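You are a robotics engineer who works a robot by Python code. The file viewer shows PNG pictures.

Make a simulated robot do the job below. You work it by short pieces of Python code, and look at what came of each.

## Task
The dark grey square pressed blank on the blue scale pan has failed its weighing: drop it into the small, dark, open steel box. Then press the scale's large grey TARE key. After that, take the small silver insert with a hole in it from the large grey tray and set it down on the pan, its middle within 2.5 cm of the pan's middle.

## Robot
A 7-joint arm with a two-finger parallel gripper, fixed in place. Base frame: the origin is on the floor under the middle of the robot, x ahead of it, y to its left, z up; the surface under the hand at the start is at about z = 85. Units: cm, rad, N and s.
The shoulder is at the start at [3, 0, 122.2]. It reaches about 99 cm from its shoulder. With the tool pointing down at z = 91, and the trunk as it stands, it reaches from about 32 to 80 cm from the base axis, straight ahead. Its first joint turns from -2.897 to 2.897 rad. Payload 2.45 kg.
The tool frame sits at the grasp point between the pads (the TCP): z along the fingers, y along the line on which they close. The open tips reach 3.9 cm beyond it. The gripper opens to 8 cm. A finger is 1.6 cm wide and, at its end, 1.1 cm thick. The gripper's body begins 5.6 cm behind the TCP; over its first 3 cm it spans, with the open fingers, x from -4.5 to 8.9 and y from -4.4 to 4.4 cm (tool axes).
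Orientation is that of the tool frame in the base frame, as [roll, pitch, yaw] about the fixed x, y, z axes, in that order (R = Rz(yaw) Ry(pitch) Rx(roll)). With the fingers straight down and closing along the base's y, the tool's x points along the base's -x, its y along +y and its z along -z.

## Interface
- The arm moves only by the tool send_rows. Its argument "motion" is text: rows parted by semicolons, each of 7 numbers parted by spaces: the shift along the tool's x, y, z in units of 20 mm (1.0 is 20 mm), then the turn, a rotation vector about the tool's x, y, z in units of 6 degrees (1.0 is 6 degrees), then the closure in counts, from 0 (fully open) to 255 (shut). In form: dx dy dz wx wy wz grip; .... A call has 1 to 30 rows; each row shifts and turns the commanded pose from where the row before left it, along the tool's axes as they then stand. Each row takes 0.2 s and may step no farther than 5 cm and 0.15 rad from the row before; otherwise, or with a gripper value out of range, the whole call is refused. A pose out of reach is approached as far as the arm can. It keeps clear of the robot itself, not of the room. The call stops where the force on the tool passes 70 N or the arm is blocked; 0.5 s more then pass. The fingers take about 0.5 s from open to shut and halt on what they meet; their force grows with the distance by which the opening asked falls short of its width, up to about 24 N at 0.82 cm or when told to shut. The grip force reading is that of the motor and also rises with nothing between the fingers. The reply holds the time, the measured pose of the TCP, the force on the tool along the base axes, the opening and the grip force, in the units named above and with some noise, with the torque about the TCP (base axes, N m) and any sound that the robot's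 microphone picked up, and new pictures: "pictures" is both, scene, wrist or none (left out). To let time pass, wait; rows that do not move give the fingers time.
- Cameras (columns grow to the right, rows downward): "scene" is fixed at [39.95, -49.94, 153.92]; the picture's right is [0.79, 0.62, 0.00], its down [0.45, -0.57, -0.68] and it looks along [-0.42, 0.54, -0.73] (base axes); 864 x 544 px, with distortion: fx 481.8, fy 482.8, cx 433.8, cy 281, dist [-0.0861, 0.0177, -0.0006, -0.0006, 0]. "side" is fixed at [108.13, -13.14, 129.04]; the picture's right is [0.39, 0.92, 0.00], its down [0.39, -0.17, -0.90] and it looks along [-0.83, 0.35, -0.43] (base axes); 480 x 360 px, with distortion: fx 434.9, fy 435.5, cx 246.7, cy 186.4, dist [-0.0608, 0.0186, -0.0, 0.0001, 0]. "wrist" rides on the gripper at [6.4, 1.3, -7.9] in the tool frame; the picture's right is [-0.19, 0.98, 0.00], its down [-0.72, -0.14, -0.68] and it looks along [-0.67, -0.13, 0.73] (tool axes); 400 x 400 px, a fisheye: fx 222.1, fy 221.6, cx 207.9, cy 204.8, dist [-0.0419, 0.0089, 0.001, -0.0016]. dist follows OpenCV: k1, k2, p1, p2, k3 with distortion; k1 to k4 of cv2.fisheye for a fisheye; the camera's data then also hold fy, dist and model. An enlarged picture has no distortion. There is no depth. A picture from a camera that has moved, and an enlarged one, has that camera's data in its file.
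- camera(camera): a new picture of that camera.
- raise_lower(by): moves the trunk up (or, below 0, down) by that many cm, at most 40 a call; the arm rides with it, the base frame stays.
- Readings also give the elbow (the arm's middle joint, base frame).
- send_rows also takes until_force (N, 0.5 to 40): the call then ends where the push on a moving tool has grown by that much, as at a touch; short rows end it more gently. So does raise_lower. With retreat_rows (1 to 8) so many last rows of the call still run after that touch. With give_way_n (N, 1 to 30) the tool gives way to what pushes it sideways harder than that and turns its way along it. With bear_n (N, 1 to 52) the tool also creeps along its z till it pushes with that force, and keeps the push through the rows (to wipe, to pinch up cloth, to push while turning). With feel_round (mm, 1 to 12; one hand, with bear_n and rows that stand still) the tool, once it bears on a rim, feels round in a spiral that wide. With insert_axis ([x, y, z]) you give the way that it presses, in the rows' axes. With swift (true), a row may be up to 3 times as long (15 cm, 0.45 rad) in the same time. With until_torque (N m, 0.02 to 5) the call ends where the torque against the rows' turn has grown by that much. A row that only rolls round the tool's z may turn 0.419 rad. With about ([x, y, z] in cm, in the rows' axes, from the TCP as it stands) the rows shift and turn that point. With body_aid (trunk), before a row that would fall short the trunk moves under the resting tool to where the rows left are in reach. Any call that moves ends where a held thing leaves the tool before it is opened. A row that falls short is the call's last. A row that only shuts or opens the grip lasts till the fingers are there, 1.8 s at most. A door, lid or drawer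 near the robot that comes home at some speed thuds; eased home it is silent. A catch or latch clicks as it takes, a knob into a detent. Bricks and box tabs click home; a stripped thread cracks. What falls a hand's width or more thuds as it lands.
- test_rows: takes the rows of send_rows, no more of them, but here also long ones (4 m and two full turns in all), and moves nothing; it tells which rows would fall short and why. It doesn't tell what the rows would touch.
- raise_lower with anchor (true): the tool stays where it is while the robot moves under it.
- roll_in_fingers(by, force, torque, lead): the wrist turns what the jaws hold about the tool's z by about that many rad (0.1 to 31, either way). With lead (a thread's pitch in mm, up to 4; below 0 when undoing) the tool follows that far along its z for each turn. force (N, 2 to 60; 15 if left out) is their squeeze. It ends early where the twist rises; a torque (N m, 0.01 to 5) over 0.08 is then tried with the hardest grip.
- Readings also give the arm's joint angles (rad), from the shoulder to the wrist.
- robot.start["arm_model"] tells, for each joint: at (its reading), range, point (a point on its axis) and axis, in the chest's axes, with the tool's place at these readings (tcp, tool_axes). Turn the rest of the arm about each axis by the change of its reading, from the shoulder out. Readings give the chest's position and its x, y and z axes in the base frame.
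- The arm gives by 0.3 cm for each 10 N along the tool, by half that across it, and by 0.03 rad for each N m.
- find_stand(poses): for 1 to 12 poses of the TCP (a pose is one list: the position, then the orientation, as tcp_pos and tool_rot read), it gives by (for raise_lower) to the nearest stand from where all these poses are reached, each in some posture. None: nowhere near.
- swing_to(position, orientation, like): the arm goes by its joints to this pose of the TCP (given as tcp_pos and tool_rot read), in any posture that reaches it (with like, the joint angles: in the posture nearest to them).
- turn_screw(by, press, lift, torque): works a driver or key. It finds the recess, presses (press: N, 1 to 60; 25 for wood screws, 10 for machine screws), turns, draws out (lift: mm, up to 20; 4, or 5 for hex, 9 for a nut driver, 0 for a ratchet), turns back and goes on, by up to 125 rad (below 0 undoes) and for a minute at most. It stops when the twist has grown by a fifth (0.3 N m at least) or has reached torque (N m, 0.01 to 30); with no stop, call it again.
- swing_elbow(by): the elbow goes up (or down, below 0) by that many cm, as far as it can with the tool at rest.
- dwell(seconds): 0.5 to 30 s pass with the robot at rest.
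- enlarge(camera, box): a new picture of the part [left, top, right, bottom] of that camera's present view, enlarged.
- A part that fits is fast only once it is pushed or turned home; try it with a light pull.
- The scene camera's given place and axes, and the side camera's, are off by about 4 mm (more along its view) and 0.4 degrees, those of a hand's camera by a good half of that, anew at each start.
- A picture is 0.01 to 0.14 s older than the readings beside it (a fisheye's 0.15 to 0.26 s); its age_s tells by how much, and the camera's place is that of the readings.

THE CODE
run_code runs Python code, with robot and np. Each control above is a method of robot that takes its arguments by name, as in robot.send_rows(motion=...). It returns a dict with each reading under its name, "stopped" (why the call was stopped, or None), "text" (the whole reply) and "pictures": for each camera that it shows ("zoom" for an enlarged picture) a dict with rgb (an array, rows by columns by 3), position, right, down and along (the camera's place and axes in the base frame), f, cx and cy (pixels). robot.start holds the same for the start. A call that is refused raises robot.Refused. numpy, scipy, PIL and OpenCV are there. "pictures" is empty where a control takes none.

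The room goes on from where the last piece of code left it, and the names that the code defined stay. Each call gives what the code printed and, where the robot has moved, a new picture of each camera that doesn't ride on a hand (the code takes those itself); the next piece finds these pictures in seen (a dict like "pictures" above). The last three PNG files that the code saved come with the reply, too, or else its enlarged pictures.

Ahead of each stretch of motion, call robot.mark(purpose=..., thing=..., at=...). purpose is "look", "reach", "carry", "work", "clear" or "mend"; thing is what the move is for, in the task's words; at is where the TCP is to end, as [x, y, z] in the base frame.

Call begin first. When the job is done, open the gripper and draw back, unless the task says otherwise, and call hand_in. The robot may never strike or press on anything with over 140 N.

Request:
begin()

```text
The code runs in /workdir/runs/start0.
time_s: 0.0
tcp_pos: [30.67, 48.28, 109.52]
tool_rot: [3.141, 0.0, 3.141]
ft_force: [0.1, 0.1, -0.3]
moment: [0.01, -0.03, -0.02]
width: 8.0
gripper_force: 0.0
joint angles: [-1.178, 0.607, -0.175, 1.747, 0.138, 0.799, 0.937]
elbow: [13.67, 24.09, 153.43]
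trunk travel left (down, up): [-25.0, 29.0]
chest position: [0.01, 0.08, 122.23]
chest axes: [[1.0, -0.0002, -0.0003], [0.0002, 1.0, -0.0002], [0.0003, 0.0002, 1.0]]
at 0 s; pictures: scene, side
```

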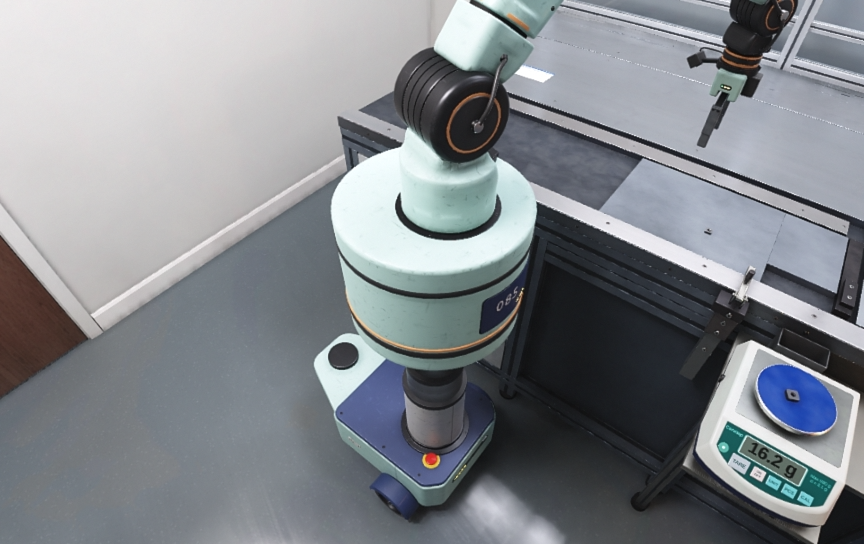

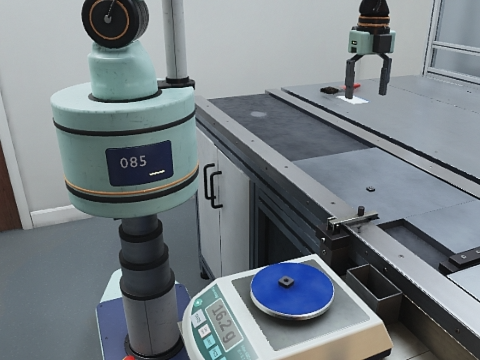

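```python
print(robot.start.keys())
print(robot.start['arm_model'])
for k,v in robot.start['pictures'].items():
    print(k,{a:b for a,b in v.items() if a!='rgb'})
from PIL import Image
def save(p,name):
    Image.fromarray(np.asarray(p['rgb']).astype(np.uint8)).save(name)
z1=robot.enlarge(camera='scene',box=[680,320,864,544])['pictures']['zoom']
z2=robot.enlarge(camera='side',box=[170,220,420,360])['pictures']['zoom']
w0=robot.camera(camera='wrist')['pictures']['wrist']
print({a:b for a,b in z1.items() if a!='rgb'}, z1['rgb'].shape)
print({a:b for a,b in w0.items() if a!='rgb'})
save(z1,'a.png');save(z2,'b.png');save(w0,'c.png')
```

```text
dict_keys(['stopped', 'text', 'time_s', 'tcp_pos', 'tool_rot', 'ft_force', 'moment', 'width', 'gripper_force', 'joint angles', 'elbow', 'trunk travel left (down, up)', 'chest position', 'chest axes', 'pictures', 'arm_model'])
{'at': [-1.17845, 0.60703, -0.17436, 1.7476, 0.13858, 0.79901, 0.93794], 'range': [[-2.86234, 2.86234], [-1.46608, 2.05949], [-2.56563, 2.56563], [0.03491, 2.56563], [-2.86234, 2.86234], [-2.00713, 2.00713], [-3.00197, 3.00197]], 'point': [[2.97, -0.02, -17.28], [2.97, -0.02, 0.03], [5.62, 6.39, 10.03], [13.66, 24.04, 31.13], [19.92, 33.49, 25.58], [30.72, 48.2, 7.83], [30.72, 48.2, 0.83]], 'axis': [[0.0003, 0.0002, -1.0], [-0.924, 0.3824, -0.0002], [0.2179, 0.5269, 0.8216], [-0.8555, 0.5083, -0.0991], [0.4241, 0.5779, -0.6972], [-0.8062, 0.5917, 0.0], [0.0002, 0.0002, -1.0]], 'slides': [False, False, False, False, False, False, False], 'tcp': [30.72, 48.2, -12.53], 'tool_axes': [[-1.0, 0.0002, -0.0002], [0.0002, 1.0, 0.0002], [0.0002, 0.0002, -1.0]]}
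scene {'position': array([ 39.95, -49.94, 153.92]), 'right': array([0.7872, 0.6167, 0.    ]), 'down': array([ 0.4504, -0.5749, -0.6831]), 'along': array([-0.4213,  0.5378, -0.7303]), 'f': 481.8, 'cx': 433.8, 'cy': 281.0, 'fy': 482.8, 'dist': array([-0.0861,  0.0177, -0.0006, -0.0006,  0.    ]), 'model': 'radial', 'age_s': 0.025}
wrist {'position': array([ 24.41,  49.54, 117.52]), 'right': array([1.937e-01, 9.811e-01, 8.000e-04]), 'down': array([ 0.7175, -0.1423,  0.6819]), 'along': array([ 0.669 , -0.1316, -0.7315]), 'f': 222.1, 'cx': 207.9, 'cy': 204.8, 'fy': 221.6, 'dist': array([-0.0419,  0.0089,  0.001 , -0.0016]), 'model': 'fisheye', 'age_s': 0.222}
side {'position': array([108.13, -13.14, 129.04]), 'right': array([0.3872, 0.922 , 0.    ]), 'down': array([ 0.3936, -0.1653, -0.9043]), 'along': array([-0.8338,  0.3501, -0.4269]), 'f': 434.9, 'cx': 246.7, 'cy': 186.4, 'fy': 435.5, 'dist': array([-0.0608,  0.0186, -0.    ,  0.0001,  0.    ]), 'model': 'radial', 'age_s': 0.045}
{'position': array([ 39.95, -49.94, 153.92]), 'right': array([0.7872, 0.6167, 0.    ]), 'down': array([ 0.4504, -0.5749, -0.6831]), 'along': array([-0.4213,  0.5378, -0.7303]), 'f': 1060.9, 'cx': -209.4, 'cy': -87.9, 'age_s': 0.025} (544, 864, 3)
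{'position': array([ 24.41,  49.54, 117.52]), 'right': array([1.937e-01, 9.811e-01, 8.000e-04]), 'down': array([ 0.7175, -0.1423,  0.6819]), 'along': array([ 0.669 , -0.1316, -0.7315]), 'f': 222.1, 'cx': 207.9, 'cy': 204.8, 'fy': 221.6, 'dist': array([-0.0419,  0.0089,  0.001 , -0.0016]), 'model': 'fisheye', 'age_s': 0.222}
at 0 s; pictures: a.png, b.png, c.png
```

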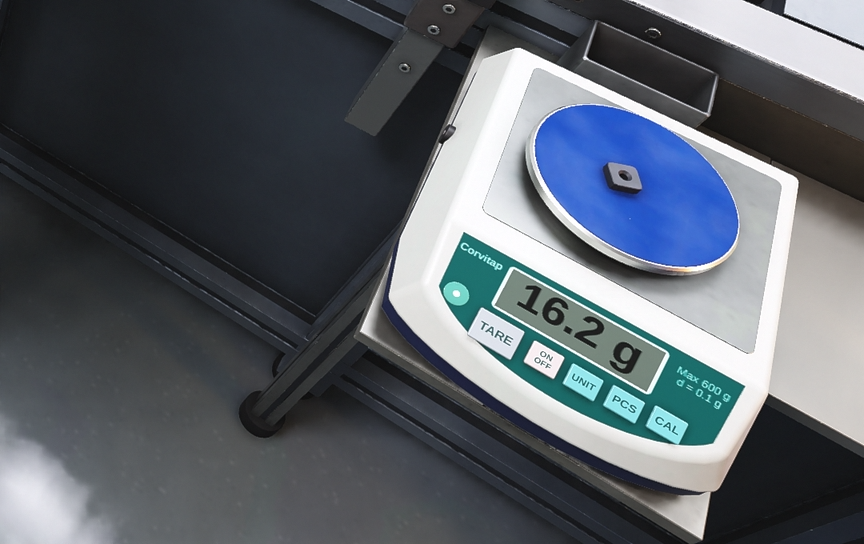

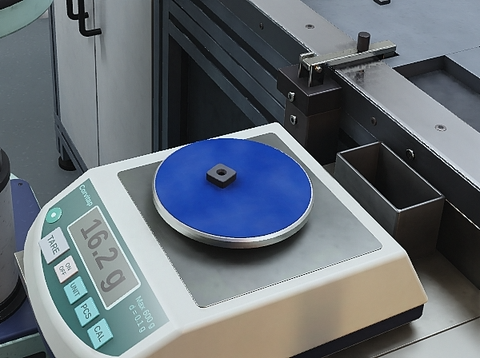

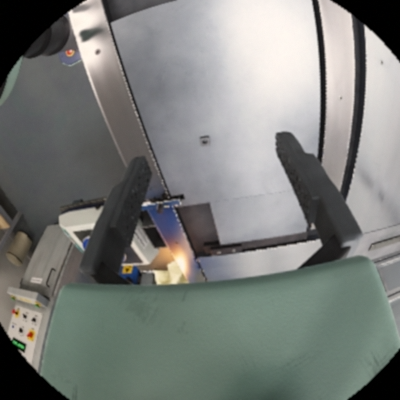

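```python
import cv2
from scipy.spatial.transform import Rotation as Rot
def ray(p,u,v):
    f=p['f'];fy=p.get('fy',f)
    K=np.array([[f,0,p['cx']],[0,fy,p['cy']],[0,0,1.]])
    pt=np.array([[[u,v]]],float)
    if p.get('model')=='fisheye':
        x,y=cv2.fisheye.undistortPoints(pt,K,np.array(p['dist'],float))[0,0]
    elif p.get('dist') is not None:
        x,y=cv2.undistortPoints(pt,K,np.array(p['dist'],float))[0,0]
    else:
        x,y=(u-p['cx'])/f,(v-p['cy'])/fy
    d=x*np.array(p['right'])+y*np.array(p['down'])+np.array(p['along'])
    return np.array(p['position'],float),d/np.linalg.norm(d)
def proj(p,P):
    P=np.atleast_2d(np.array(P,float))-np.array(p['position'])
    c=np.stack([P@np.array(p['right']),P@np.array(p['down']),P@np.array(p['along'])],1)
    f=p['f'];fy=p.get('fy',f)
    K=np.array([[f,0,p['cx']],[0,fy,p['cy']],[0,0,1.]])
    if p.get('model')=='fisheye':
        return cv2.fisheye.projectPoints(c[None],np.zeros(3),np.zeros(3),K,np.array(p['dist'],float))[0].reshape(-1,2)
    d=p.get('dist'); d=np.zeros(5) if d is None else np.array(d,float)
    return cv2.projectPoints(c,np.zeros(3),np.zeros(3),K,d)[0].reshape(-1,2)
def tri(*rays):
    A=np.zeros((3,3));b=np.zeros(3)
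    for o,d in rays:
        M=np.eye(3)-np.outer(d,d);A+=M;b+=M@o
    P=np.linalg.solve(A,b)
    return P,[round(float(np.linalg.norm(np.cross(P-o,d))),2) for o,d in rays]
def onz(p,u,v,z):
    o,d=ray(p,u,v);return o+d*(z-o[2])/d[2]
def zoom(cam,u,v,w,h=None):
    W,H={'scene':(864,544),'side':(480,360),'wrist':(400,400)}[cam]
    h=h or w*H/W
    return robot.enlarge(camera=cam,box=[int(u-w/2),int(v-h/2),int(u+w/2),int(v+h/2)])['pictures']['zoom']
def up(p,name,k=2):
    im=Image.fromarray(np.asarray(p['rgb']).astype(np.uint8));im.resize((im.width*k,im.height*k),Image.BICUBIC).save(name)
np.set_printoptions(precision=3,suppress=True)
sb=zoom('scene',793,396,110); db=zoom('side',286,281,70)
si=zoom('scene',708,232,100)
save(sb,'a.png');up(db,'b.png');save(si,'c.png')
for p in(sb,db,si):print(p['f'],p['cx'],p['cy'],p['rgb'].shape)
```

```text
3233.9 -2120.7 -543.1 (544, 864, 3)
2907.8 -24.3 -452.1 (358, 480, 3)
3801.8 -1804.3 675.7 (544, 864, 3)
at 0 s; pictures: a.png, b.png, c.png
```

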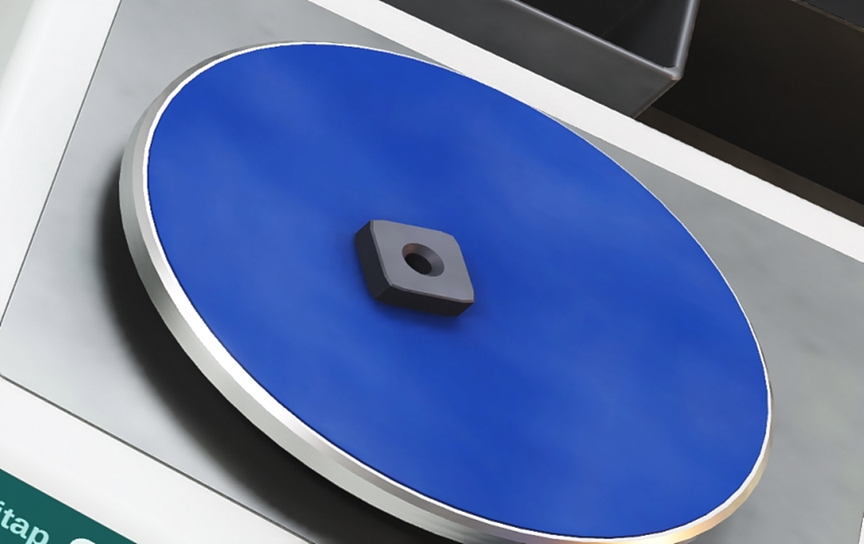

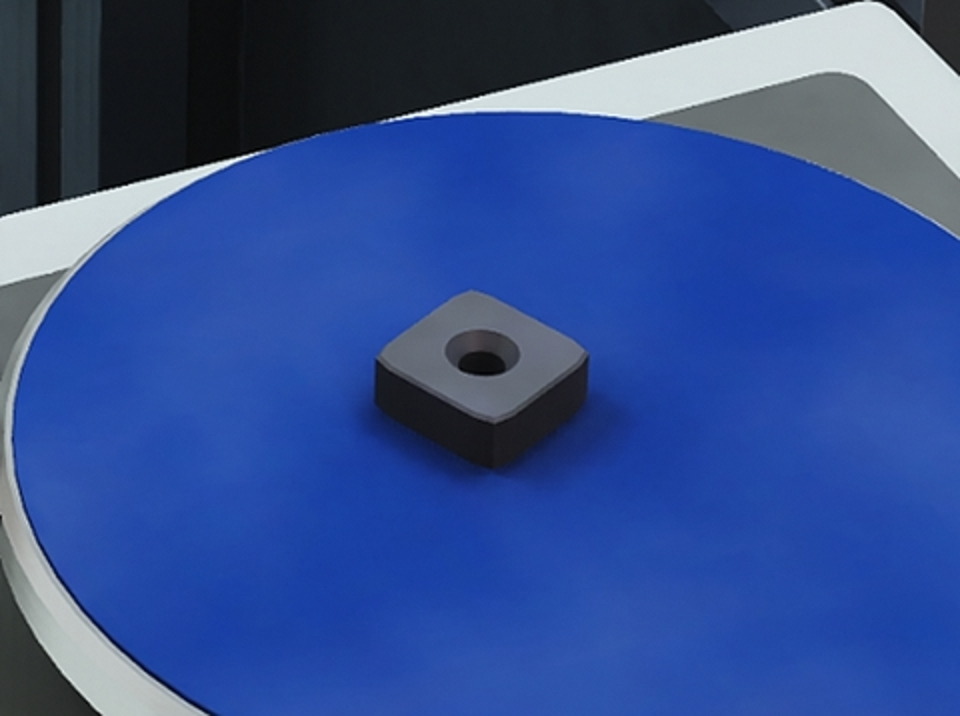

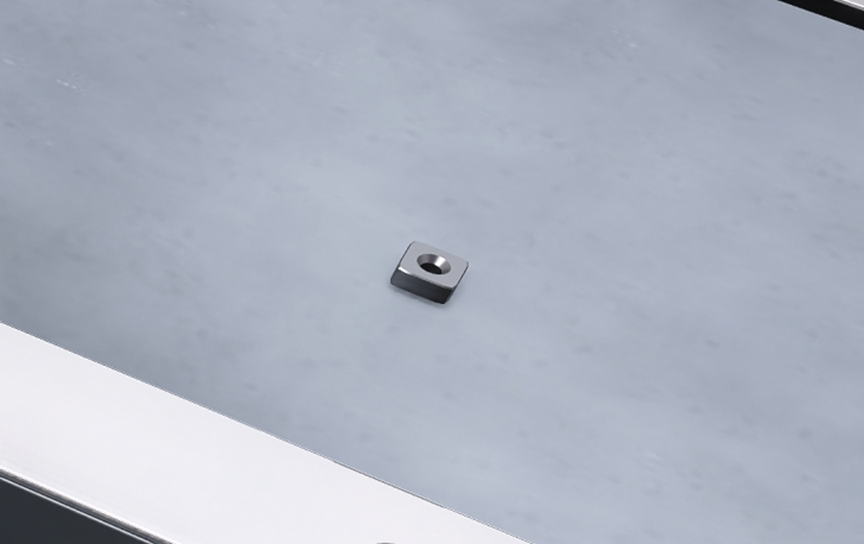

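```python
di=zoom('side',370,189,60); st=zoom('scene',745,465,90); dt=zoom('side',203,322,70)
up(di,'a.png');save(st,'b.png');up(dt,'c.png')
print('blank top',tri(ray(sb,423.5,260),ray(db,482/2,352/2)))
for a,b in [((371,220),(471,290)),((454,235),(588,353)),((474,303),(494,423)),((389,286),(375,358))]:
    print(tri(ray(sb,*a),ray(db,b[0]/2,b[1]/2)))
```

```text
blank top (array([62.185, 12.766, 89.274]), [0.38, 0.38])
(array([61.084, 13.201, 89.226]), [0.38, 0.38])
(array([62.605, 13.878, 89.247]), [0.4, 0.4])
(array([63.282, 12.341, 89.218]), [0.37, 0.37])
(array([61.741, 11.668, 89.198]), [0.37, 0.37])
at 0 s; pictures: a.png, b.png, c.png
```

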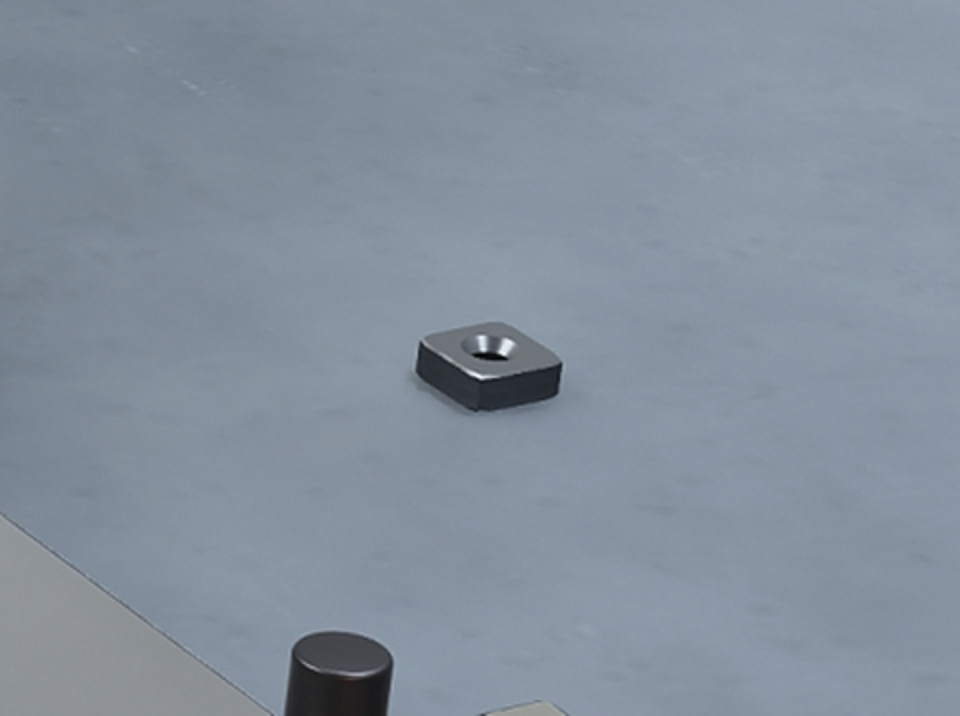

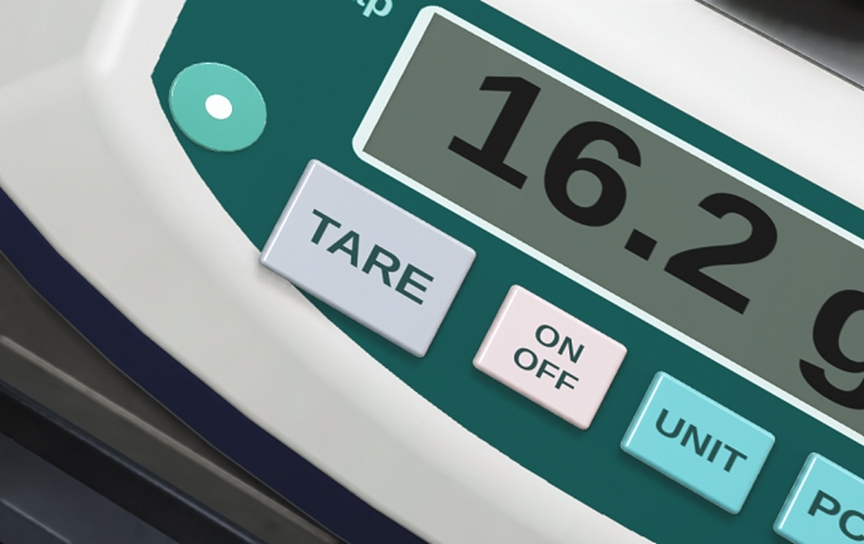

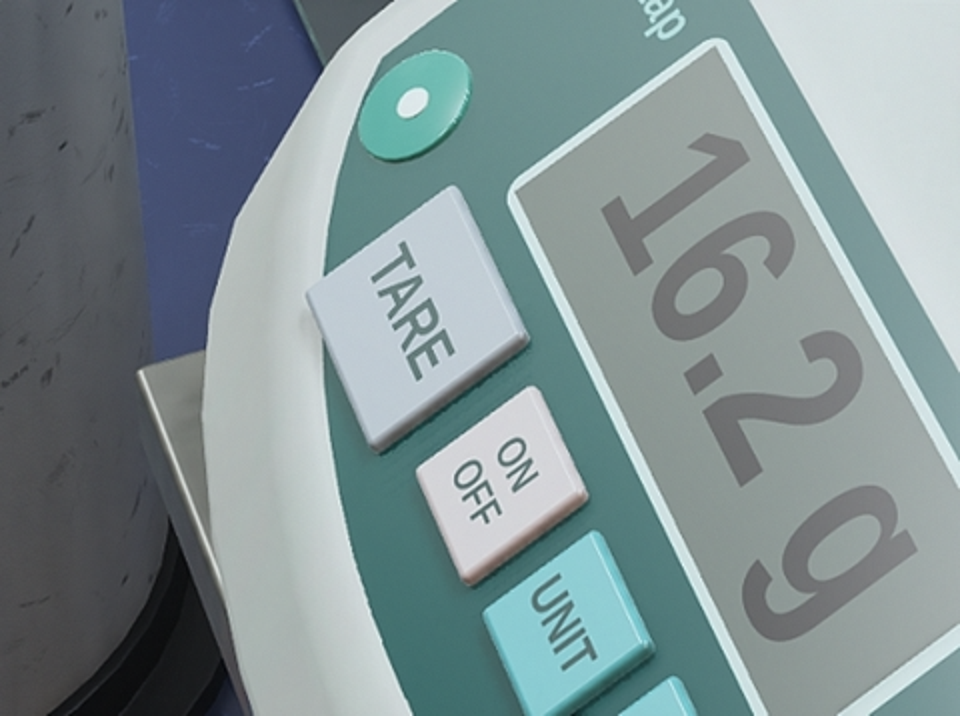

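```python
print('insert top',tri(ray(si,433.5,264),ray(di,490/2,347/2)))
for a,b in [((413,241),(497,320)),((469,262),(563,362)),((453,289),(482,378)),((398,267),(419,340))]:
    print(tri(ray(si,*a),ray(di,b[0]/2,b[1]/2)))
print('tare')
for a,b in [((313,159),(455,186)),((476,251),(529,337)),((424,357),(376,448)),((260,260),(306,293)),((218.5,106),(412,102)),((514,285),(534,386)),((627,347),(588,492)),((587,429),(469,581)),((473,363),(416,467))]:
    print(tri(ray(st,*a),ray(dt,b[0]/2,b[1]/2)))
sg=zoom('scene',722,105,170); dg=zoom('side',368,65,110)
save(sg,'a.png');up(dg,'b.png')
wz=zoom('wrist',205,160,240);up(wz,'c.png')
print({a:b for a,b in wz.items() if a!='rgb'},wz['rgb'].shape)
```

```text
insert top (array([39.287, 45.63 , 88.341]), [0.37, 0.37])
(array([38.584, 46.283, 88.327]), [0.36, 0.36])
(array([39.994, 46.334, 88.299]), [0.38, 0.38])
(array([39.984, 44.974, 88.298]), [0.37, 0.37])
(array([38.593, 44.974, 88.287]), [0.39, 0.39])
tare
(array([58.202,  0.59 , 84.69 ]), [0.37, 0.37])
(array([60.839,  0.616, 84.685]), [0.37, 0.37])
(array([60.867, -1.189, 83.762]), [0.35, 0.35])
(array([58.206, -1.2  , 83.762]), [0.38, 0.38])
(array([56.639,  0.562, 84.691]), [0.37, 0.37])
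(array([61.513,  0.447, 84.618]), [0.36, 0.36])
(array([63.263,  0.481, 84.64 ]), [0.36, 0.36])
(array([63.285, -0.881, 83.918]), [0.35, 0.35])
(array([61.495, -0.914, 83.944]), [0.36, 0.36])
{'position': array([ 24.41,  49.54, 117.52]), 'right': array([0.194, 0.981, 0.001]), 'down': array([ 0.718, -0.142,  0.682]), 'along': array([ 0.669, -0.132, -0.732]), 'f': 244.0, 'cx': 206.5, 'cy': 289.2, 'age_s': 0.222} (400, 400, 3)
at 0 s; pictures: a.png, b.png, c.png
```

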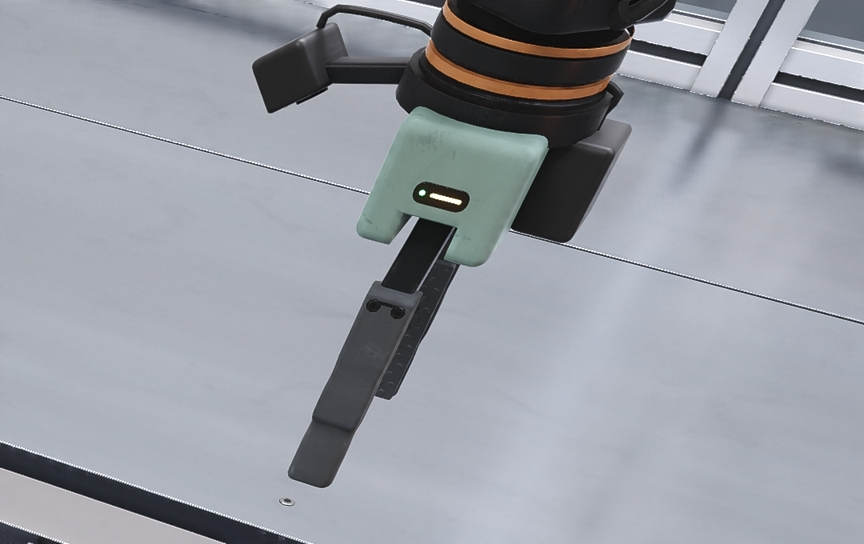

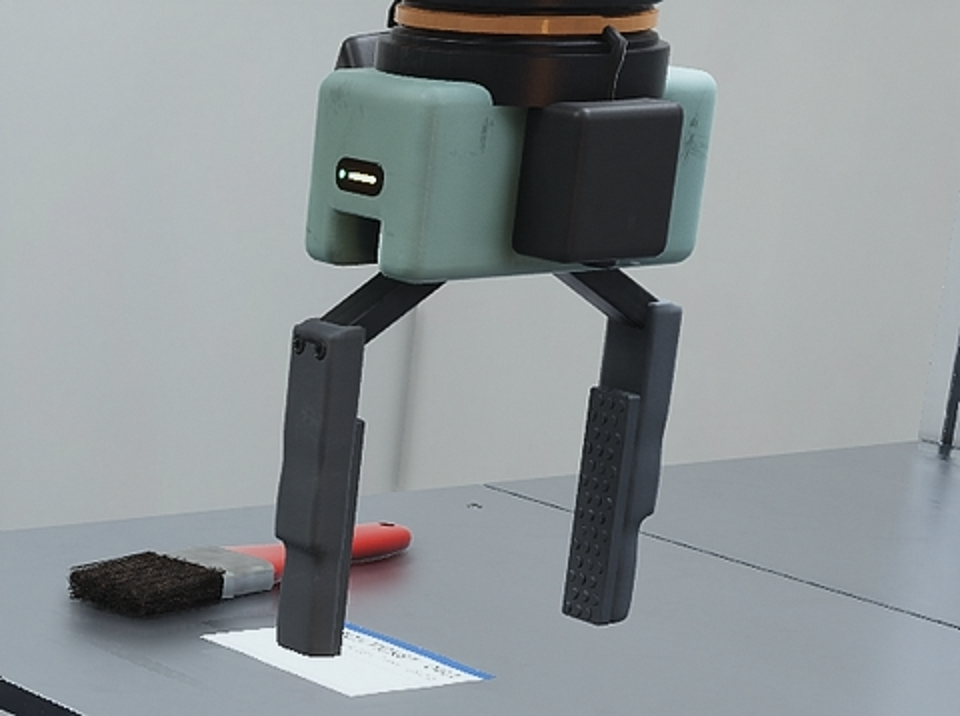

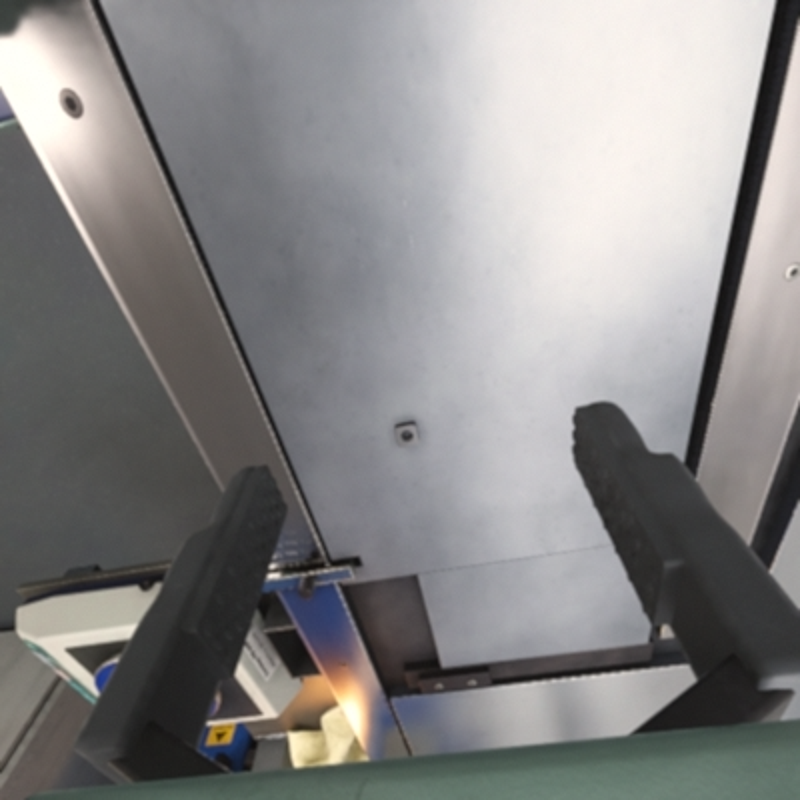

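```python
from PIL import ImageDraw
def overlay(p,pts,name,k=2,crop=None):
    im=Image.fromarray(np.asarray(p['rgb']).astype(np.uint8));im=im.resize((im.width*k,im.height*k),Image.BICUBIC)
    d=ImageDraw.Draw(im)
    if len(pts):
      for u,v in proj(p,pts):
        u=(u+.5)*k-.5;v=(v+.5)*k-.5
        d.ellipse([u-2,v-2,u+2,v+2],fill=(255,0,0))
    if crop: im=im.crop(crop)
    im.save(name)
def Rm(r): return Rot.from_euler('xyz',r).as_matrix()
def tips(pos,R,w,ext=3.9):
    return np.array([np.array(pos)+R@np.array([sx*.8,sy*(w/2+t),ext]) for sy in(-1,1) for sx in(-1,1) for t in(0,1.1)])
S=robot.start
T=tips(S['tcp_pos'],Rm(S['tool_rot']),8)
print(T)
sg2=zoom('scene',712,125,100); dg2=zoom('side',368,80,70)
overlay(sg2,T,'a.png',1);overlay(dg2,T,'b.png');overlay(wz,np.vstack([T,[[39.287,45.63,88.34]]]),'c.png')
print(proj(sg2,T),proj(dg2,T)*2,proj(wz,T)*2)
```

```text
[[ 31.468  44.282 105.618]
 [ 31.467  43.182 105.617]
 [ 29.868  44.283 105.618]
 [ 29.867  43.183 105.617]
 [ 31.472  52.282 105.622]
 [ 31.473  53.382 105.623]
 [ 29.872  52.283 105.622]
 [ 29.873  53.383 105.623]]
[[329.259 489.364]
 [315.052 508.934]
 [261.316 467.376]
 [246.767 486.653]
 [427.201 354.452]
 [439.971 336.862]
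 [361.648 334.427]
 [374.735 317.086]] [[283.04  652.706]
 [226.663 659.244]
 [225.911 630.573]
 [170.094 636.929]
 [679.593 606.722]
 [732.336 600.606]
 [618.7   585.845]
 [670.966 579.893]] [[281.627 498.767]
 [246.036 504.899]
 [259.295 449.299]
 [221.062 456.472]
 [564.194 450.083]
 [606.649 442.768]
 [565.117 391.928]
 [611.418 383.242]]
at 0 s; pictures: a.png, b.png, c.png
```

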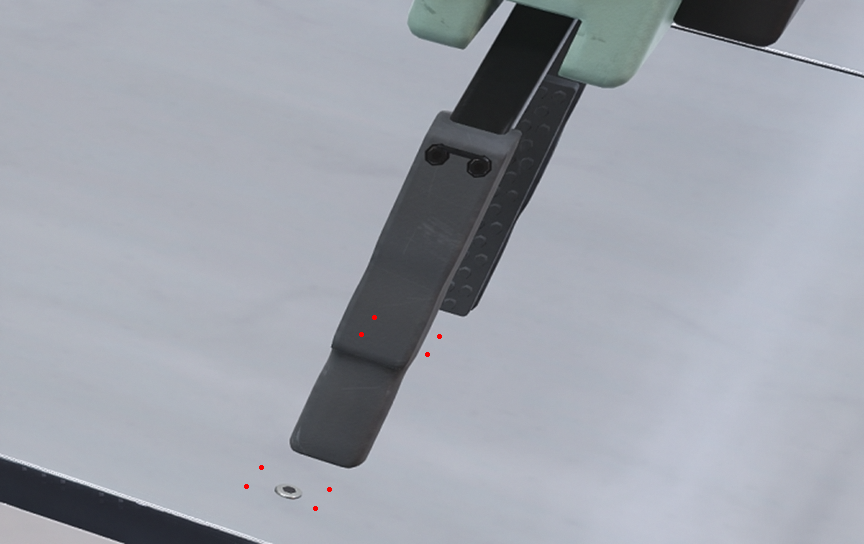

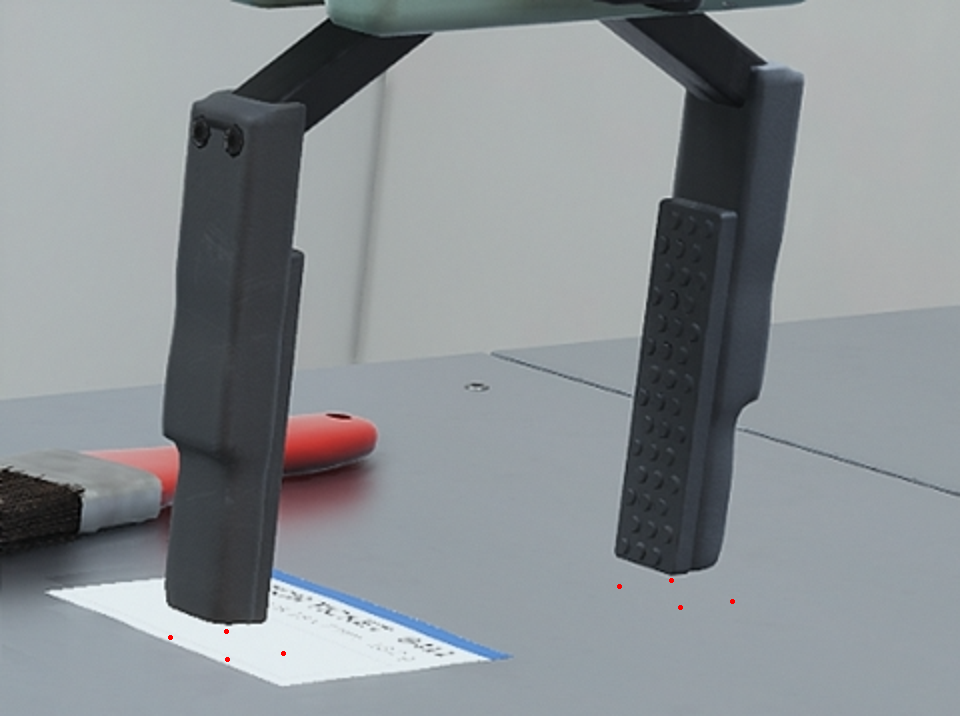

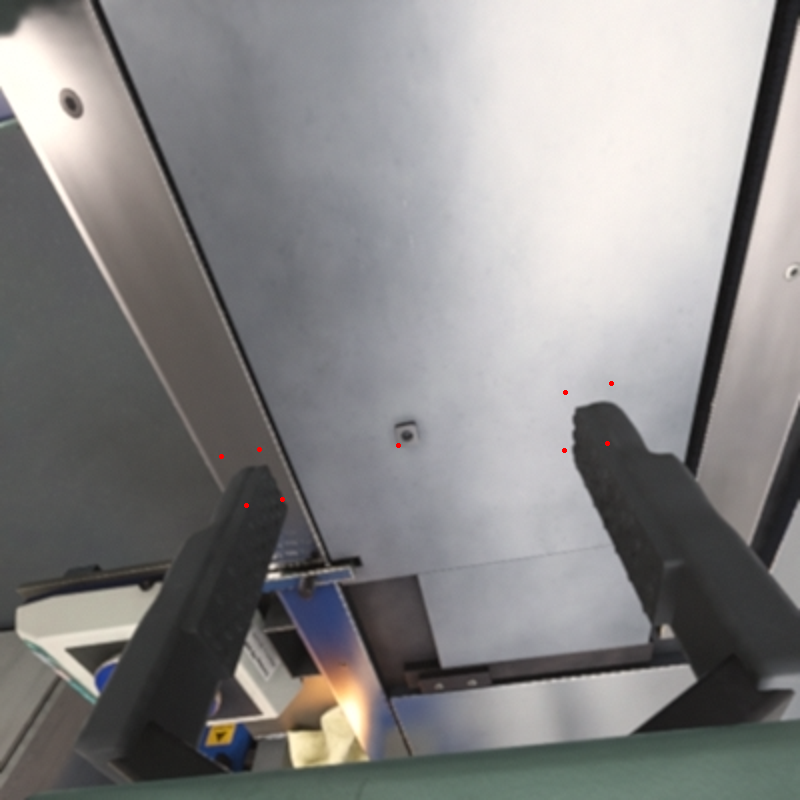

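```python
sx=zoom('scene',803,350,110); dx=zoom('side',375,288,90)
save(sx,'a.png');up(dx,'b.png')
wi=zoom('wrist',205,140,66);up(wi,'c.png')
```

```text
at 0 s; pictures: a.png, b.png, c.png
```

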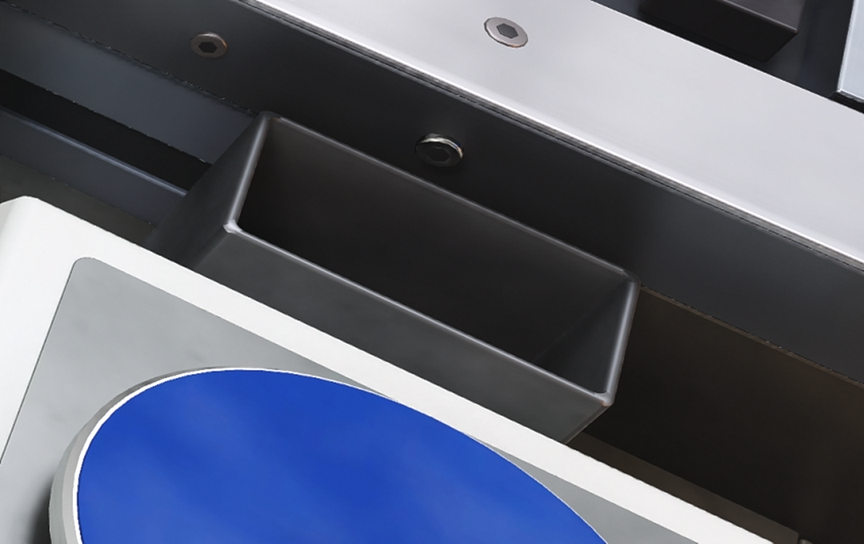

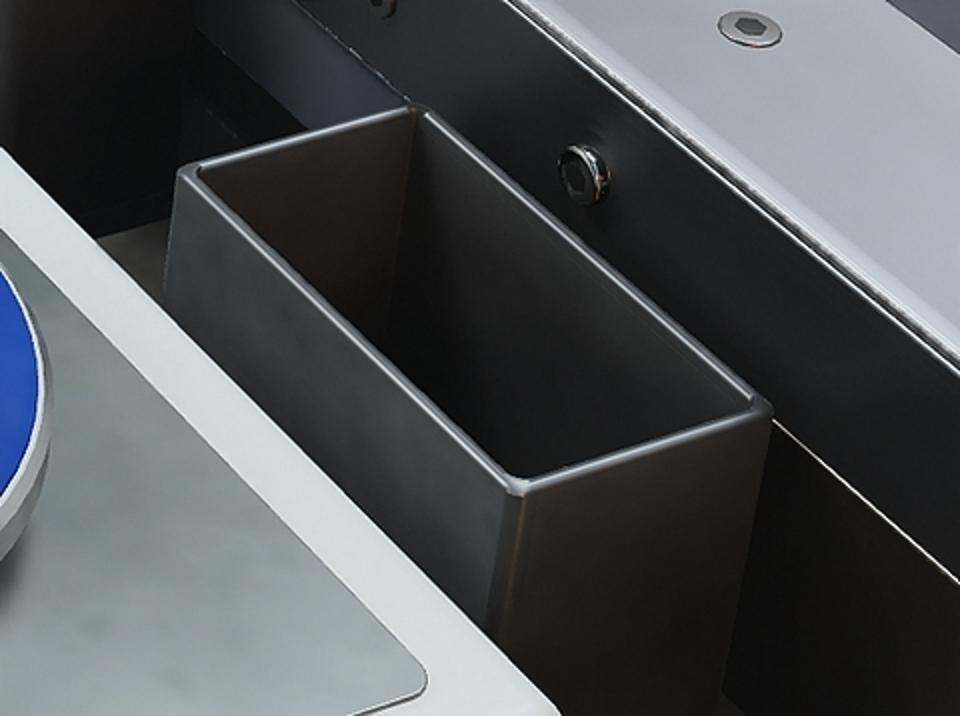

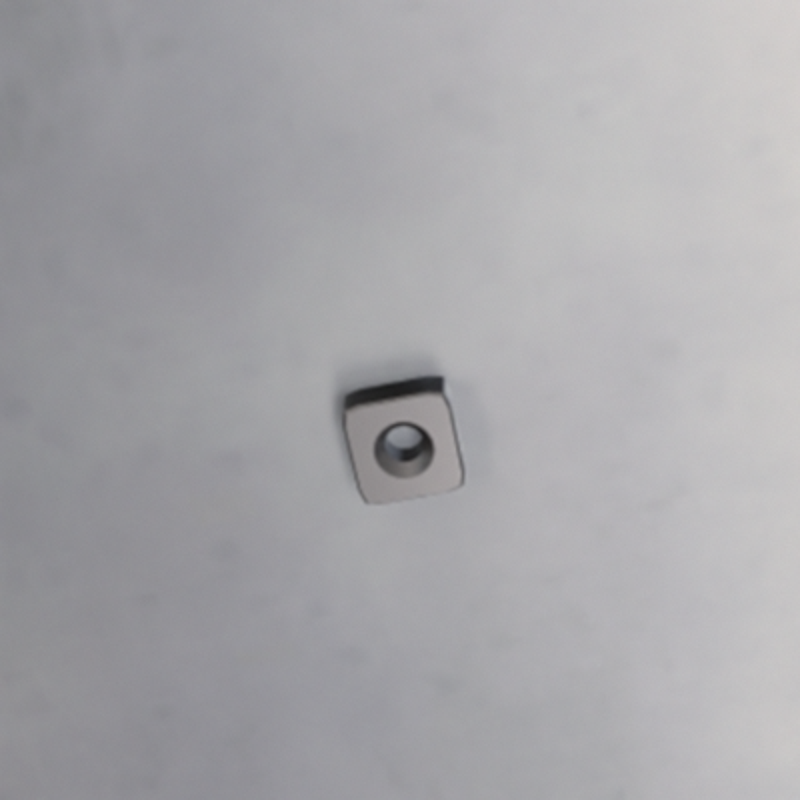

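```python
boxobs=[((231,227),(189,171)),((268,114),(417,108)),((636,279),(764,409)),((607,399),(516,487)),((506,32),(750,29))]
for a,b in boxobs:
    print(tri(ray(sx,*a),ray(dx,b[0]/2,b[1]/2)))
print(tri(ray(wi,404/2,450/2),ray(si,433.5,264)),tri(ray(wi,404/2,450/2),ray(di,245,173.5)))
from scipy.spatial.transform import Slerp
def down(yaw_deg): return Rm([np.pi,0,np.radians(yaw_deg)])
def rows_from(p0,R0,poses):
    out=[];p=np.array(p0,float);R=R0
    for q,Q,g in poses:
        d=R.T@(np.array(q)-p)/2.0
        w=np.degrees(Rot.from_matrix(R.T@Q).as_rotvec())/6
        out.append(' '.join('%.4f'%x for x in list(d)+list(w))+' %d'%round(g))
        p=np.array(q,float);R=Q
    return '; '.join(out)
from math import comb
def bez(P,t):
    n=len(P)-1;return sum(comb(n,i)*t**i*(1-t)**(n-i)*np.array(P[i],float) for i in range(n+1))
def ease(t): return 0.35*t+0.65*(3*t*t-2*t**3)
def path(P,R0,R1,g0,g1,n,rs=(0,1),gs=(0,1)):
    ts=np.linspace(0,1,400);pts=np.array([bez(P,t) for t in ts])
    L=np.r_[0,np.cumsum(np.linalg.norm(np.diff(pts,axis=0),axis=1))]+ts*1e-6
    sl=Slerp([0,1],Rot.from_matrix([R0,R1]));out=[]
    for i in range(1,n+1):
        s=ease(i/n);t=np.interp(s*L[-1],L,ts)
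        r=ease(np.clip((i/n-rs[0])/(rs[1]-rs[0]),0,1));gg=np.clip((i/n-gs[0])/(gs[1]-gs[0]),0,1)
        out.append((bez(P,t),sl(min(r,1)).as_matrix(),g0+(g1-g0)*gg))
    return out
def show(r):
    print(r['text'])
cp=np.array(S['tcp_pos'],float);cR=Rm(S['tool_rot'])
hov=np.array([61.9,12.3,98.5])
for yaw in (204,114):
    ps=path([cp,[55,20,110],[61.9,12.3,106],hov],cR,down(yaw),0,140,16)
    print(robot.test_rows(motion=rows_from(cp,cR,ps))['text'])
```

```text
(array([59.114, 26.315, 85.138]), [0.38, 0.38])
(array([59.092, 30.85 , 85.143]), [0.42, 0.42])
(array([67.493, 30.792, 85.19 ]), [0.4, 0.4])
(array([67.464, 26.259, 85.182]), [0.42, 0.42])
(array([62.575, 34.221, 88.003]), [0.4, 0.4])
(array([39.078, 46.363, 88.154]), [0.23, 0.23]) (array([38.874, 46.081, 87.752]), [0.24, 0.24])
every row is in reach
every row is in reach
at 0 s; pictures: scene, side
```

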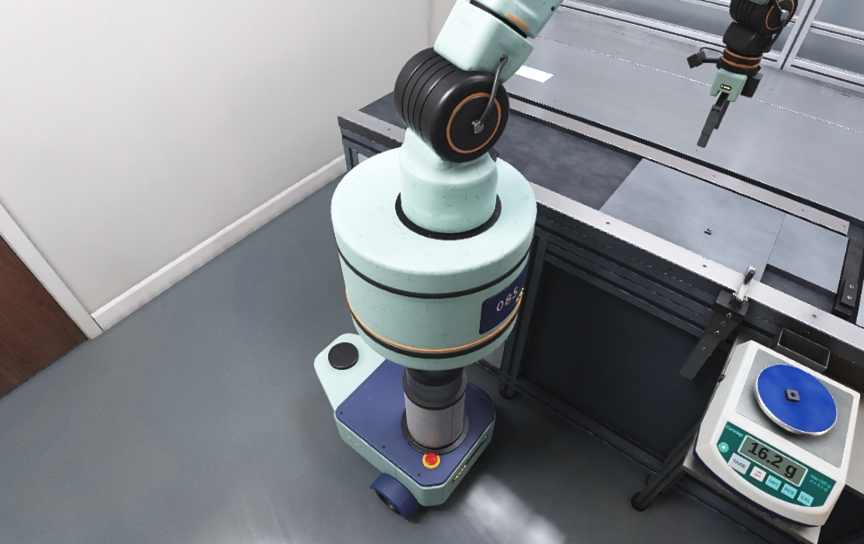

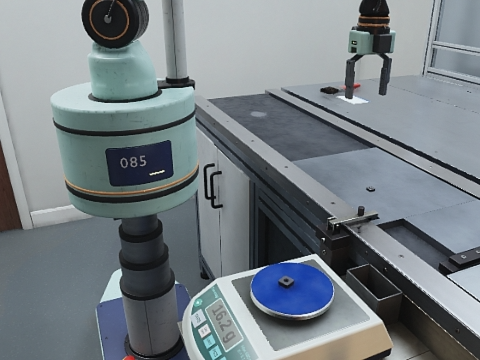

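```python
from scipy.optimize import least_squares
def h(u,v,k=2): return ((u+.5)/k-.5,(v+.5)/k-.5)
OBS=[] # (cam, pic, name, uv)
def add2(n,pa,a,pb,b): OBS.append(('scene',pa,n,a));OBS.append(('side',pb,n,h(*b)))
add2('blank',sb,(423.5,260),db,(482,352))
add2('ins',si,(433.5,264),di,(490,347)); OBS.append(('wrist',wi,'ins',h(404,450)))
for i,(a,b) in enumerate([((313,159),(455,186)),((476,251),(529,337)),((424,357),(376,448)),((260,260),(306,293))]): add2('t%d'%i,st,a,dt,b)
add2('level',st,(218.5,106),dt,(412,102))
for i,(a,b) in enumerate(boxobs): add2('b%d'%i,sx,a,dx,b)
R0=Rm(S['tool_rot']);P0=np.array(S['tcp_pos'])
# finger obs: (cam,pic,pos,R,(x,y),extname,uv)
FOB=[('scene',sg2,P0,R0,(-.8,4),'e8',(467,317)),('scene',sg2,P0,R0,(0,-5.05),'e8',(323,461)),
('side',dg2,P0,R0,(.8,4),'e8',h(614,557)),('side',dg2,P0,R0,(-.8,4),'e8',h(675,576)),('side',dg2,P0,R0,(-.8,-4),'e8',h(267,622)),
('wrist',wz,P0,R0,(.8,4),'e8',h(574,407)),('wrist',wz,P0,R0,(.8,-4),'e8',h(268,464))]
def corr(p,c):
    q=dict(p);A=np.array([p['right'],p['down'],p['along']]).T
    B=A@Rot.from_rotvec(np.radians(c[3:])).as_matrix()
    q['position']=np.array(p['position'])+A@c[:3];q['right'],q['down'],q['along']=B.T
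    return q
CI={'scene':0,'side':1,'wrist':2}
def BA(verbose=True):
    names=sorted({o[2] for o in OBS});en=sorted({o[5] for o in FOB})
    X0=[tri(*[ray(o[1],*o[3]) for o in OBS if o[2]==n])[0] for n in names]
    x0=np.r_[np.zeros(18),np.full(len(en),3.9),np.ravel(X0)]
    sig=np.r_[[.3,.3,.5,.3,.3,.3]*2,[.17,.17,.28,.17,.17,.17]]
    def res(x):
        C=x[:18].reshape(3,6);E=dict(zip(en,x[18:18+len(en)]));X=dict(zip(names,x[18+len(en):].reshape(-1,3)))
        r=list(x[:18]/sig)+[(E[e]-3.9)/(0.08 if e=='e8' else 2) for e in en]
        for cam,p,n,uv in OBS:
            o,d=ray(corr(p,C[CI[cam]]),*uv);r+=list(np.cross(X[n]-o,d)/(0.05 if cam=='wrist' else 0.03))
        for cam,p,pos,R,xy,e,uv in FOB:
            o,d=ray(corr(p,C[CI[cam]]),*uv);r+=list(np.cross(pos+R@np.array([*xy,E[e]])-o,d)/0.08)
        return np.array(r)
    s=least_squares(res,x0);x=s.x
    sd=np.sqrt(np.diag(np.linalg.inv(s.jac.T@s.jac)))
    C=x[:18].reshape(3,6);E=dict(zip(en,x[18:18+len(en)]));X=dict(zip(names,x[18+len(en):].reshape(-1,3)))
    if verbose:
        print('cost',s.cost);print(C);print(E,sd[18:18+len(en)])
        for n,q in zip(names,sd[18+len(en):].reshape(-1,3)):print(n,X[n],q)
    return C,E,X
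C,E,X=BA()
```

```text
cost 7.92352431971993
[[-0.244  0.232  0.233 -0.192 -0.261  0.118]
 [ 0.228  0.001  0.394 -0.207  0.022  0.061]
 [-0.182 -0.271 -0.095  0.086 -0.07  -0.013]]
{'e8': np.float64(3.844777418516739)} [0.075]
b0 [58.772 26.579 84.181] [0.131 0.12  0.125]
b1 [58.752 31.143 84.169] [0.125 0.112 0.124]
b2 [67.198 31.081 84.227] [0.145 0.12  0.134]
b3 [67.166 26.521 84.234] [0.15  0.127 0.135]
b4 [62.262 34.524 87.056] [0.126 0.109 0.123]
blank [61.861 12.942 88.417] [0.153 0.148 0.136]
ins [38.827 46.059 87.292] [0.068 0.071 0.109]
level [56.264  0.65  83.825] [0.168 0.175 0.159]
t0 [57.834  0.678 83.826] [0.171 0.175 0.16 ]
t1 [60.482  0.704 83.822] [0.177 0.176 0.161]
t2 [60.506 -1.116 82.896] [0.181 0.181 0.166]
t3 [57.834 -1.127 82.895] [0.176 0.18  0.165]
at 0 s; pictures: none, as the robot has not moved
```

```python
cg=0
def go(ps,**kw):
    global cp,cR,cg,last
    r=robot.send_rows(motion=rows_from(cp,cR,ps),**kw)
    cp,cR,cg=np.array(ps[-1][0]),ps[-1][1],ps[-1][2]
    last=r;print(r['text']);print('cmd',cp)
    return r
hov=np.array([61.86,12.94,96.5])
robot.mark(purpose='reach',thing='dark grey square pressed blank',at=[61.86,12.94,92.0])
ps=path([cp,[55,22,110],[61.86,12.94,106],hov],cR,down(114),0,150,17,rs=(0,.95),gs=(.2,.8))
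r=go(ps)
w1=robot.camera(camera='wrist')['pictures']['wrist']
up(w1,'c.png')
u,v=proj(corr(S['pictures']['scene'],C[0]),[61.86,12.94,91])[0];s1=zoom('scene',u,v,110)
u,v=proj(corr(S['pictures']['side'],C[1]),[61.86,12.94,91])[0];d1=zoom('side',u,v,90)
T1=tips(r['tcp_pos'],Rm(r['tool_rot']),r['width']);r1=r
overlay(corr(s1,C[0]),T1,'a.png',1);overlay(corr(d1,C[1]),T1,'b.png')
```

```text
time_s: 4.0
tcp_pos: [61.99, 12.8, 96.43]
tool_rot: [3.139, -0.007, 1.986]
ft_force: [0.1, -0.1, -0.7]
moment: [-0.01, -0.02, 0.0]
width: 3.27
gripper_force: 0.1
joint angles: [-0.459, 0.944, -0.363, 1.576, 0.466, 0.709, 1.03]
elbow: [35.07, 14.38, 143.03]
joints allow a turn about the tool's z of: [2.443, -5.061]
trunk travel left (down, up): [-25.0, 29.0]
chest position: [0.02, 0.06, 122.23]
chest axes: [[1.0, -0.0002, -0.0003], [0.0002, 1.0, -0.0001], [0.0003, 0.0001, 1.0]]
cmd [61.86 12.94 96.5 ]
at 4 s; pictures: scene, side, c.png, a.png, b.png
```

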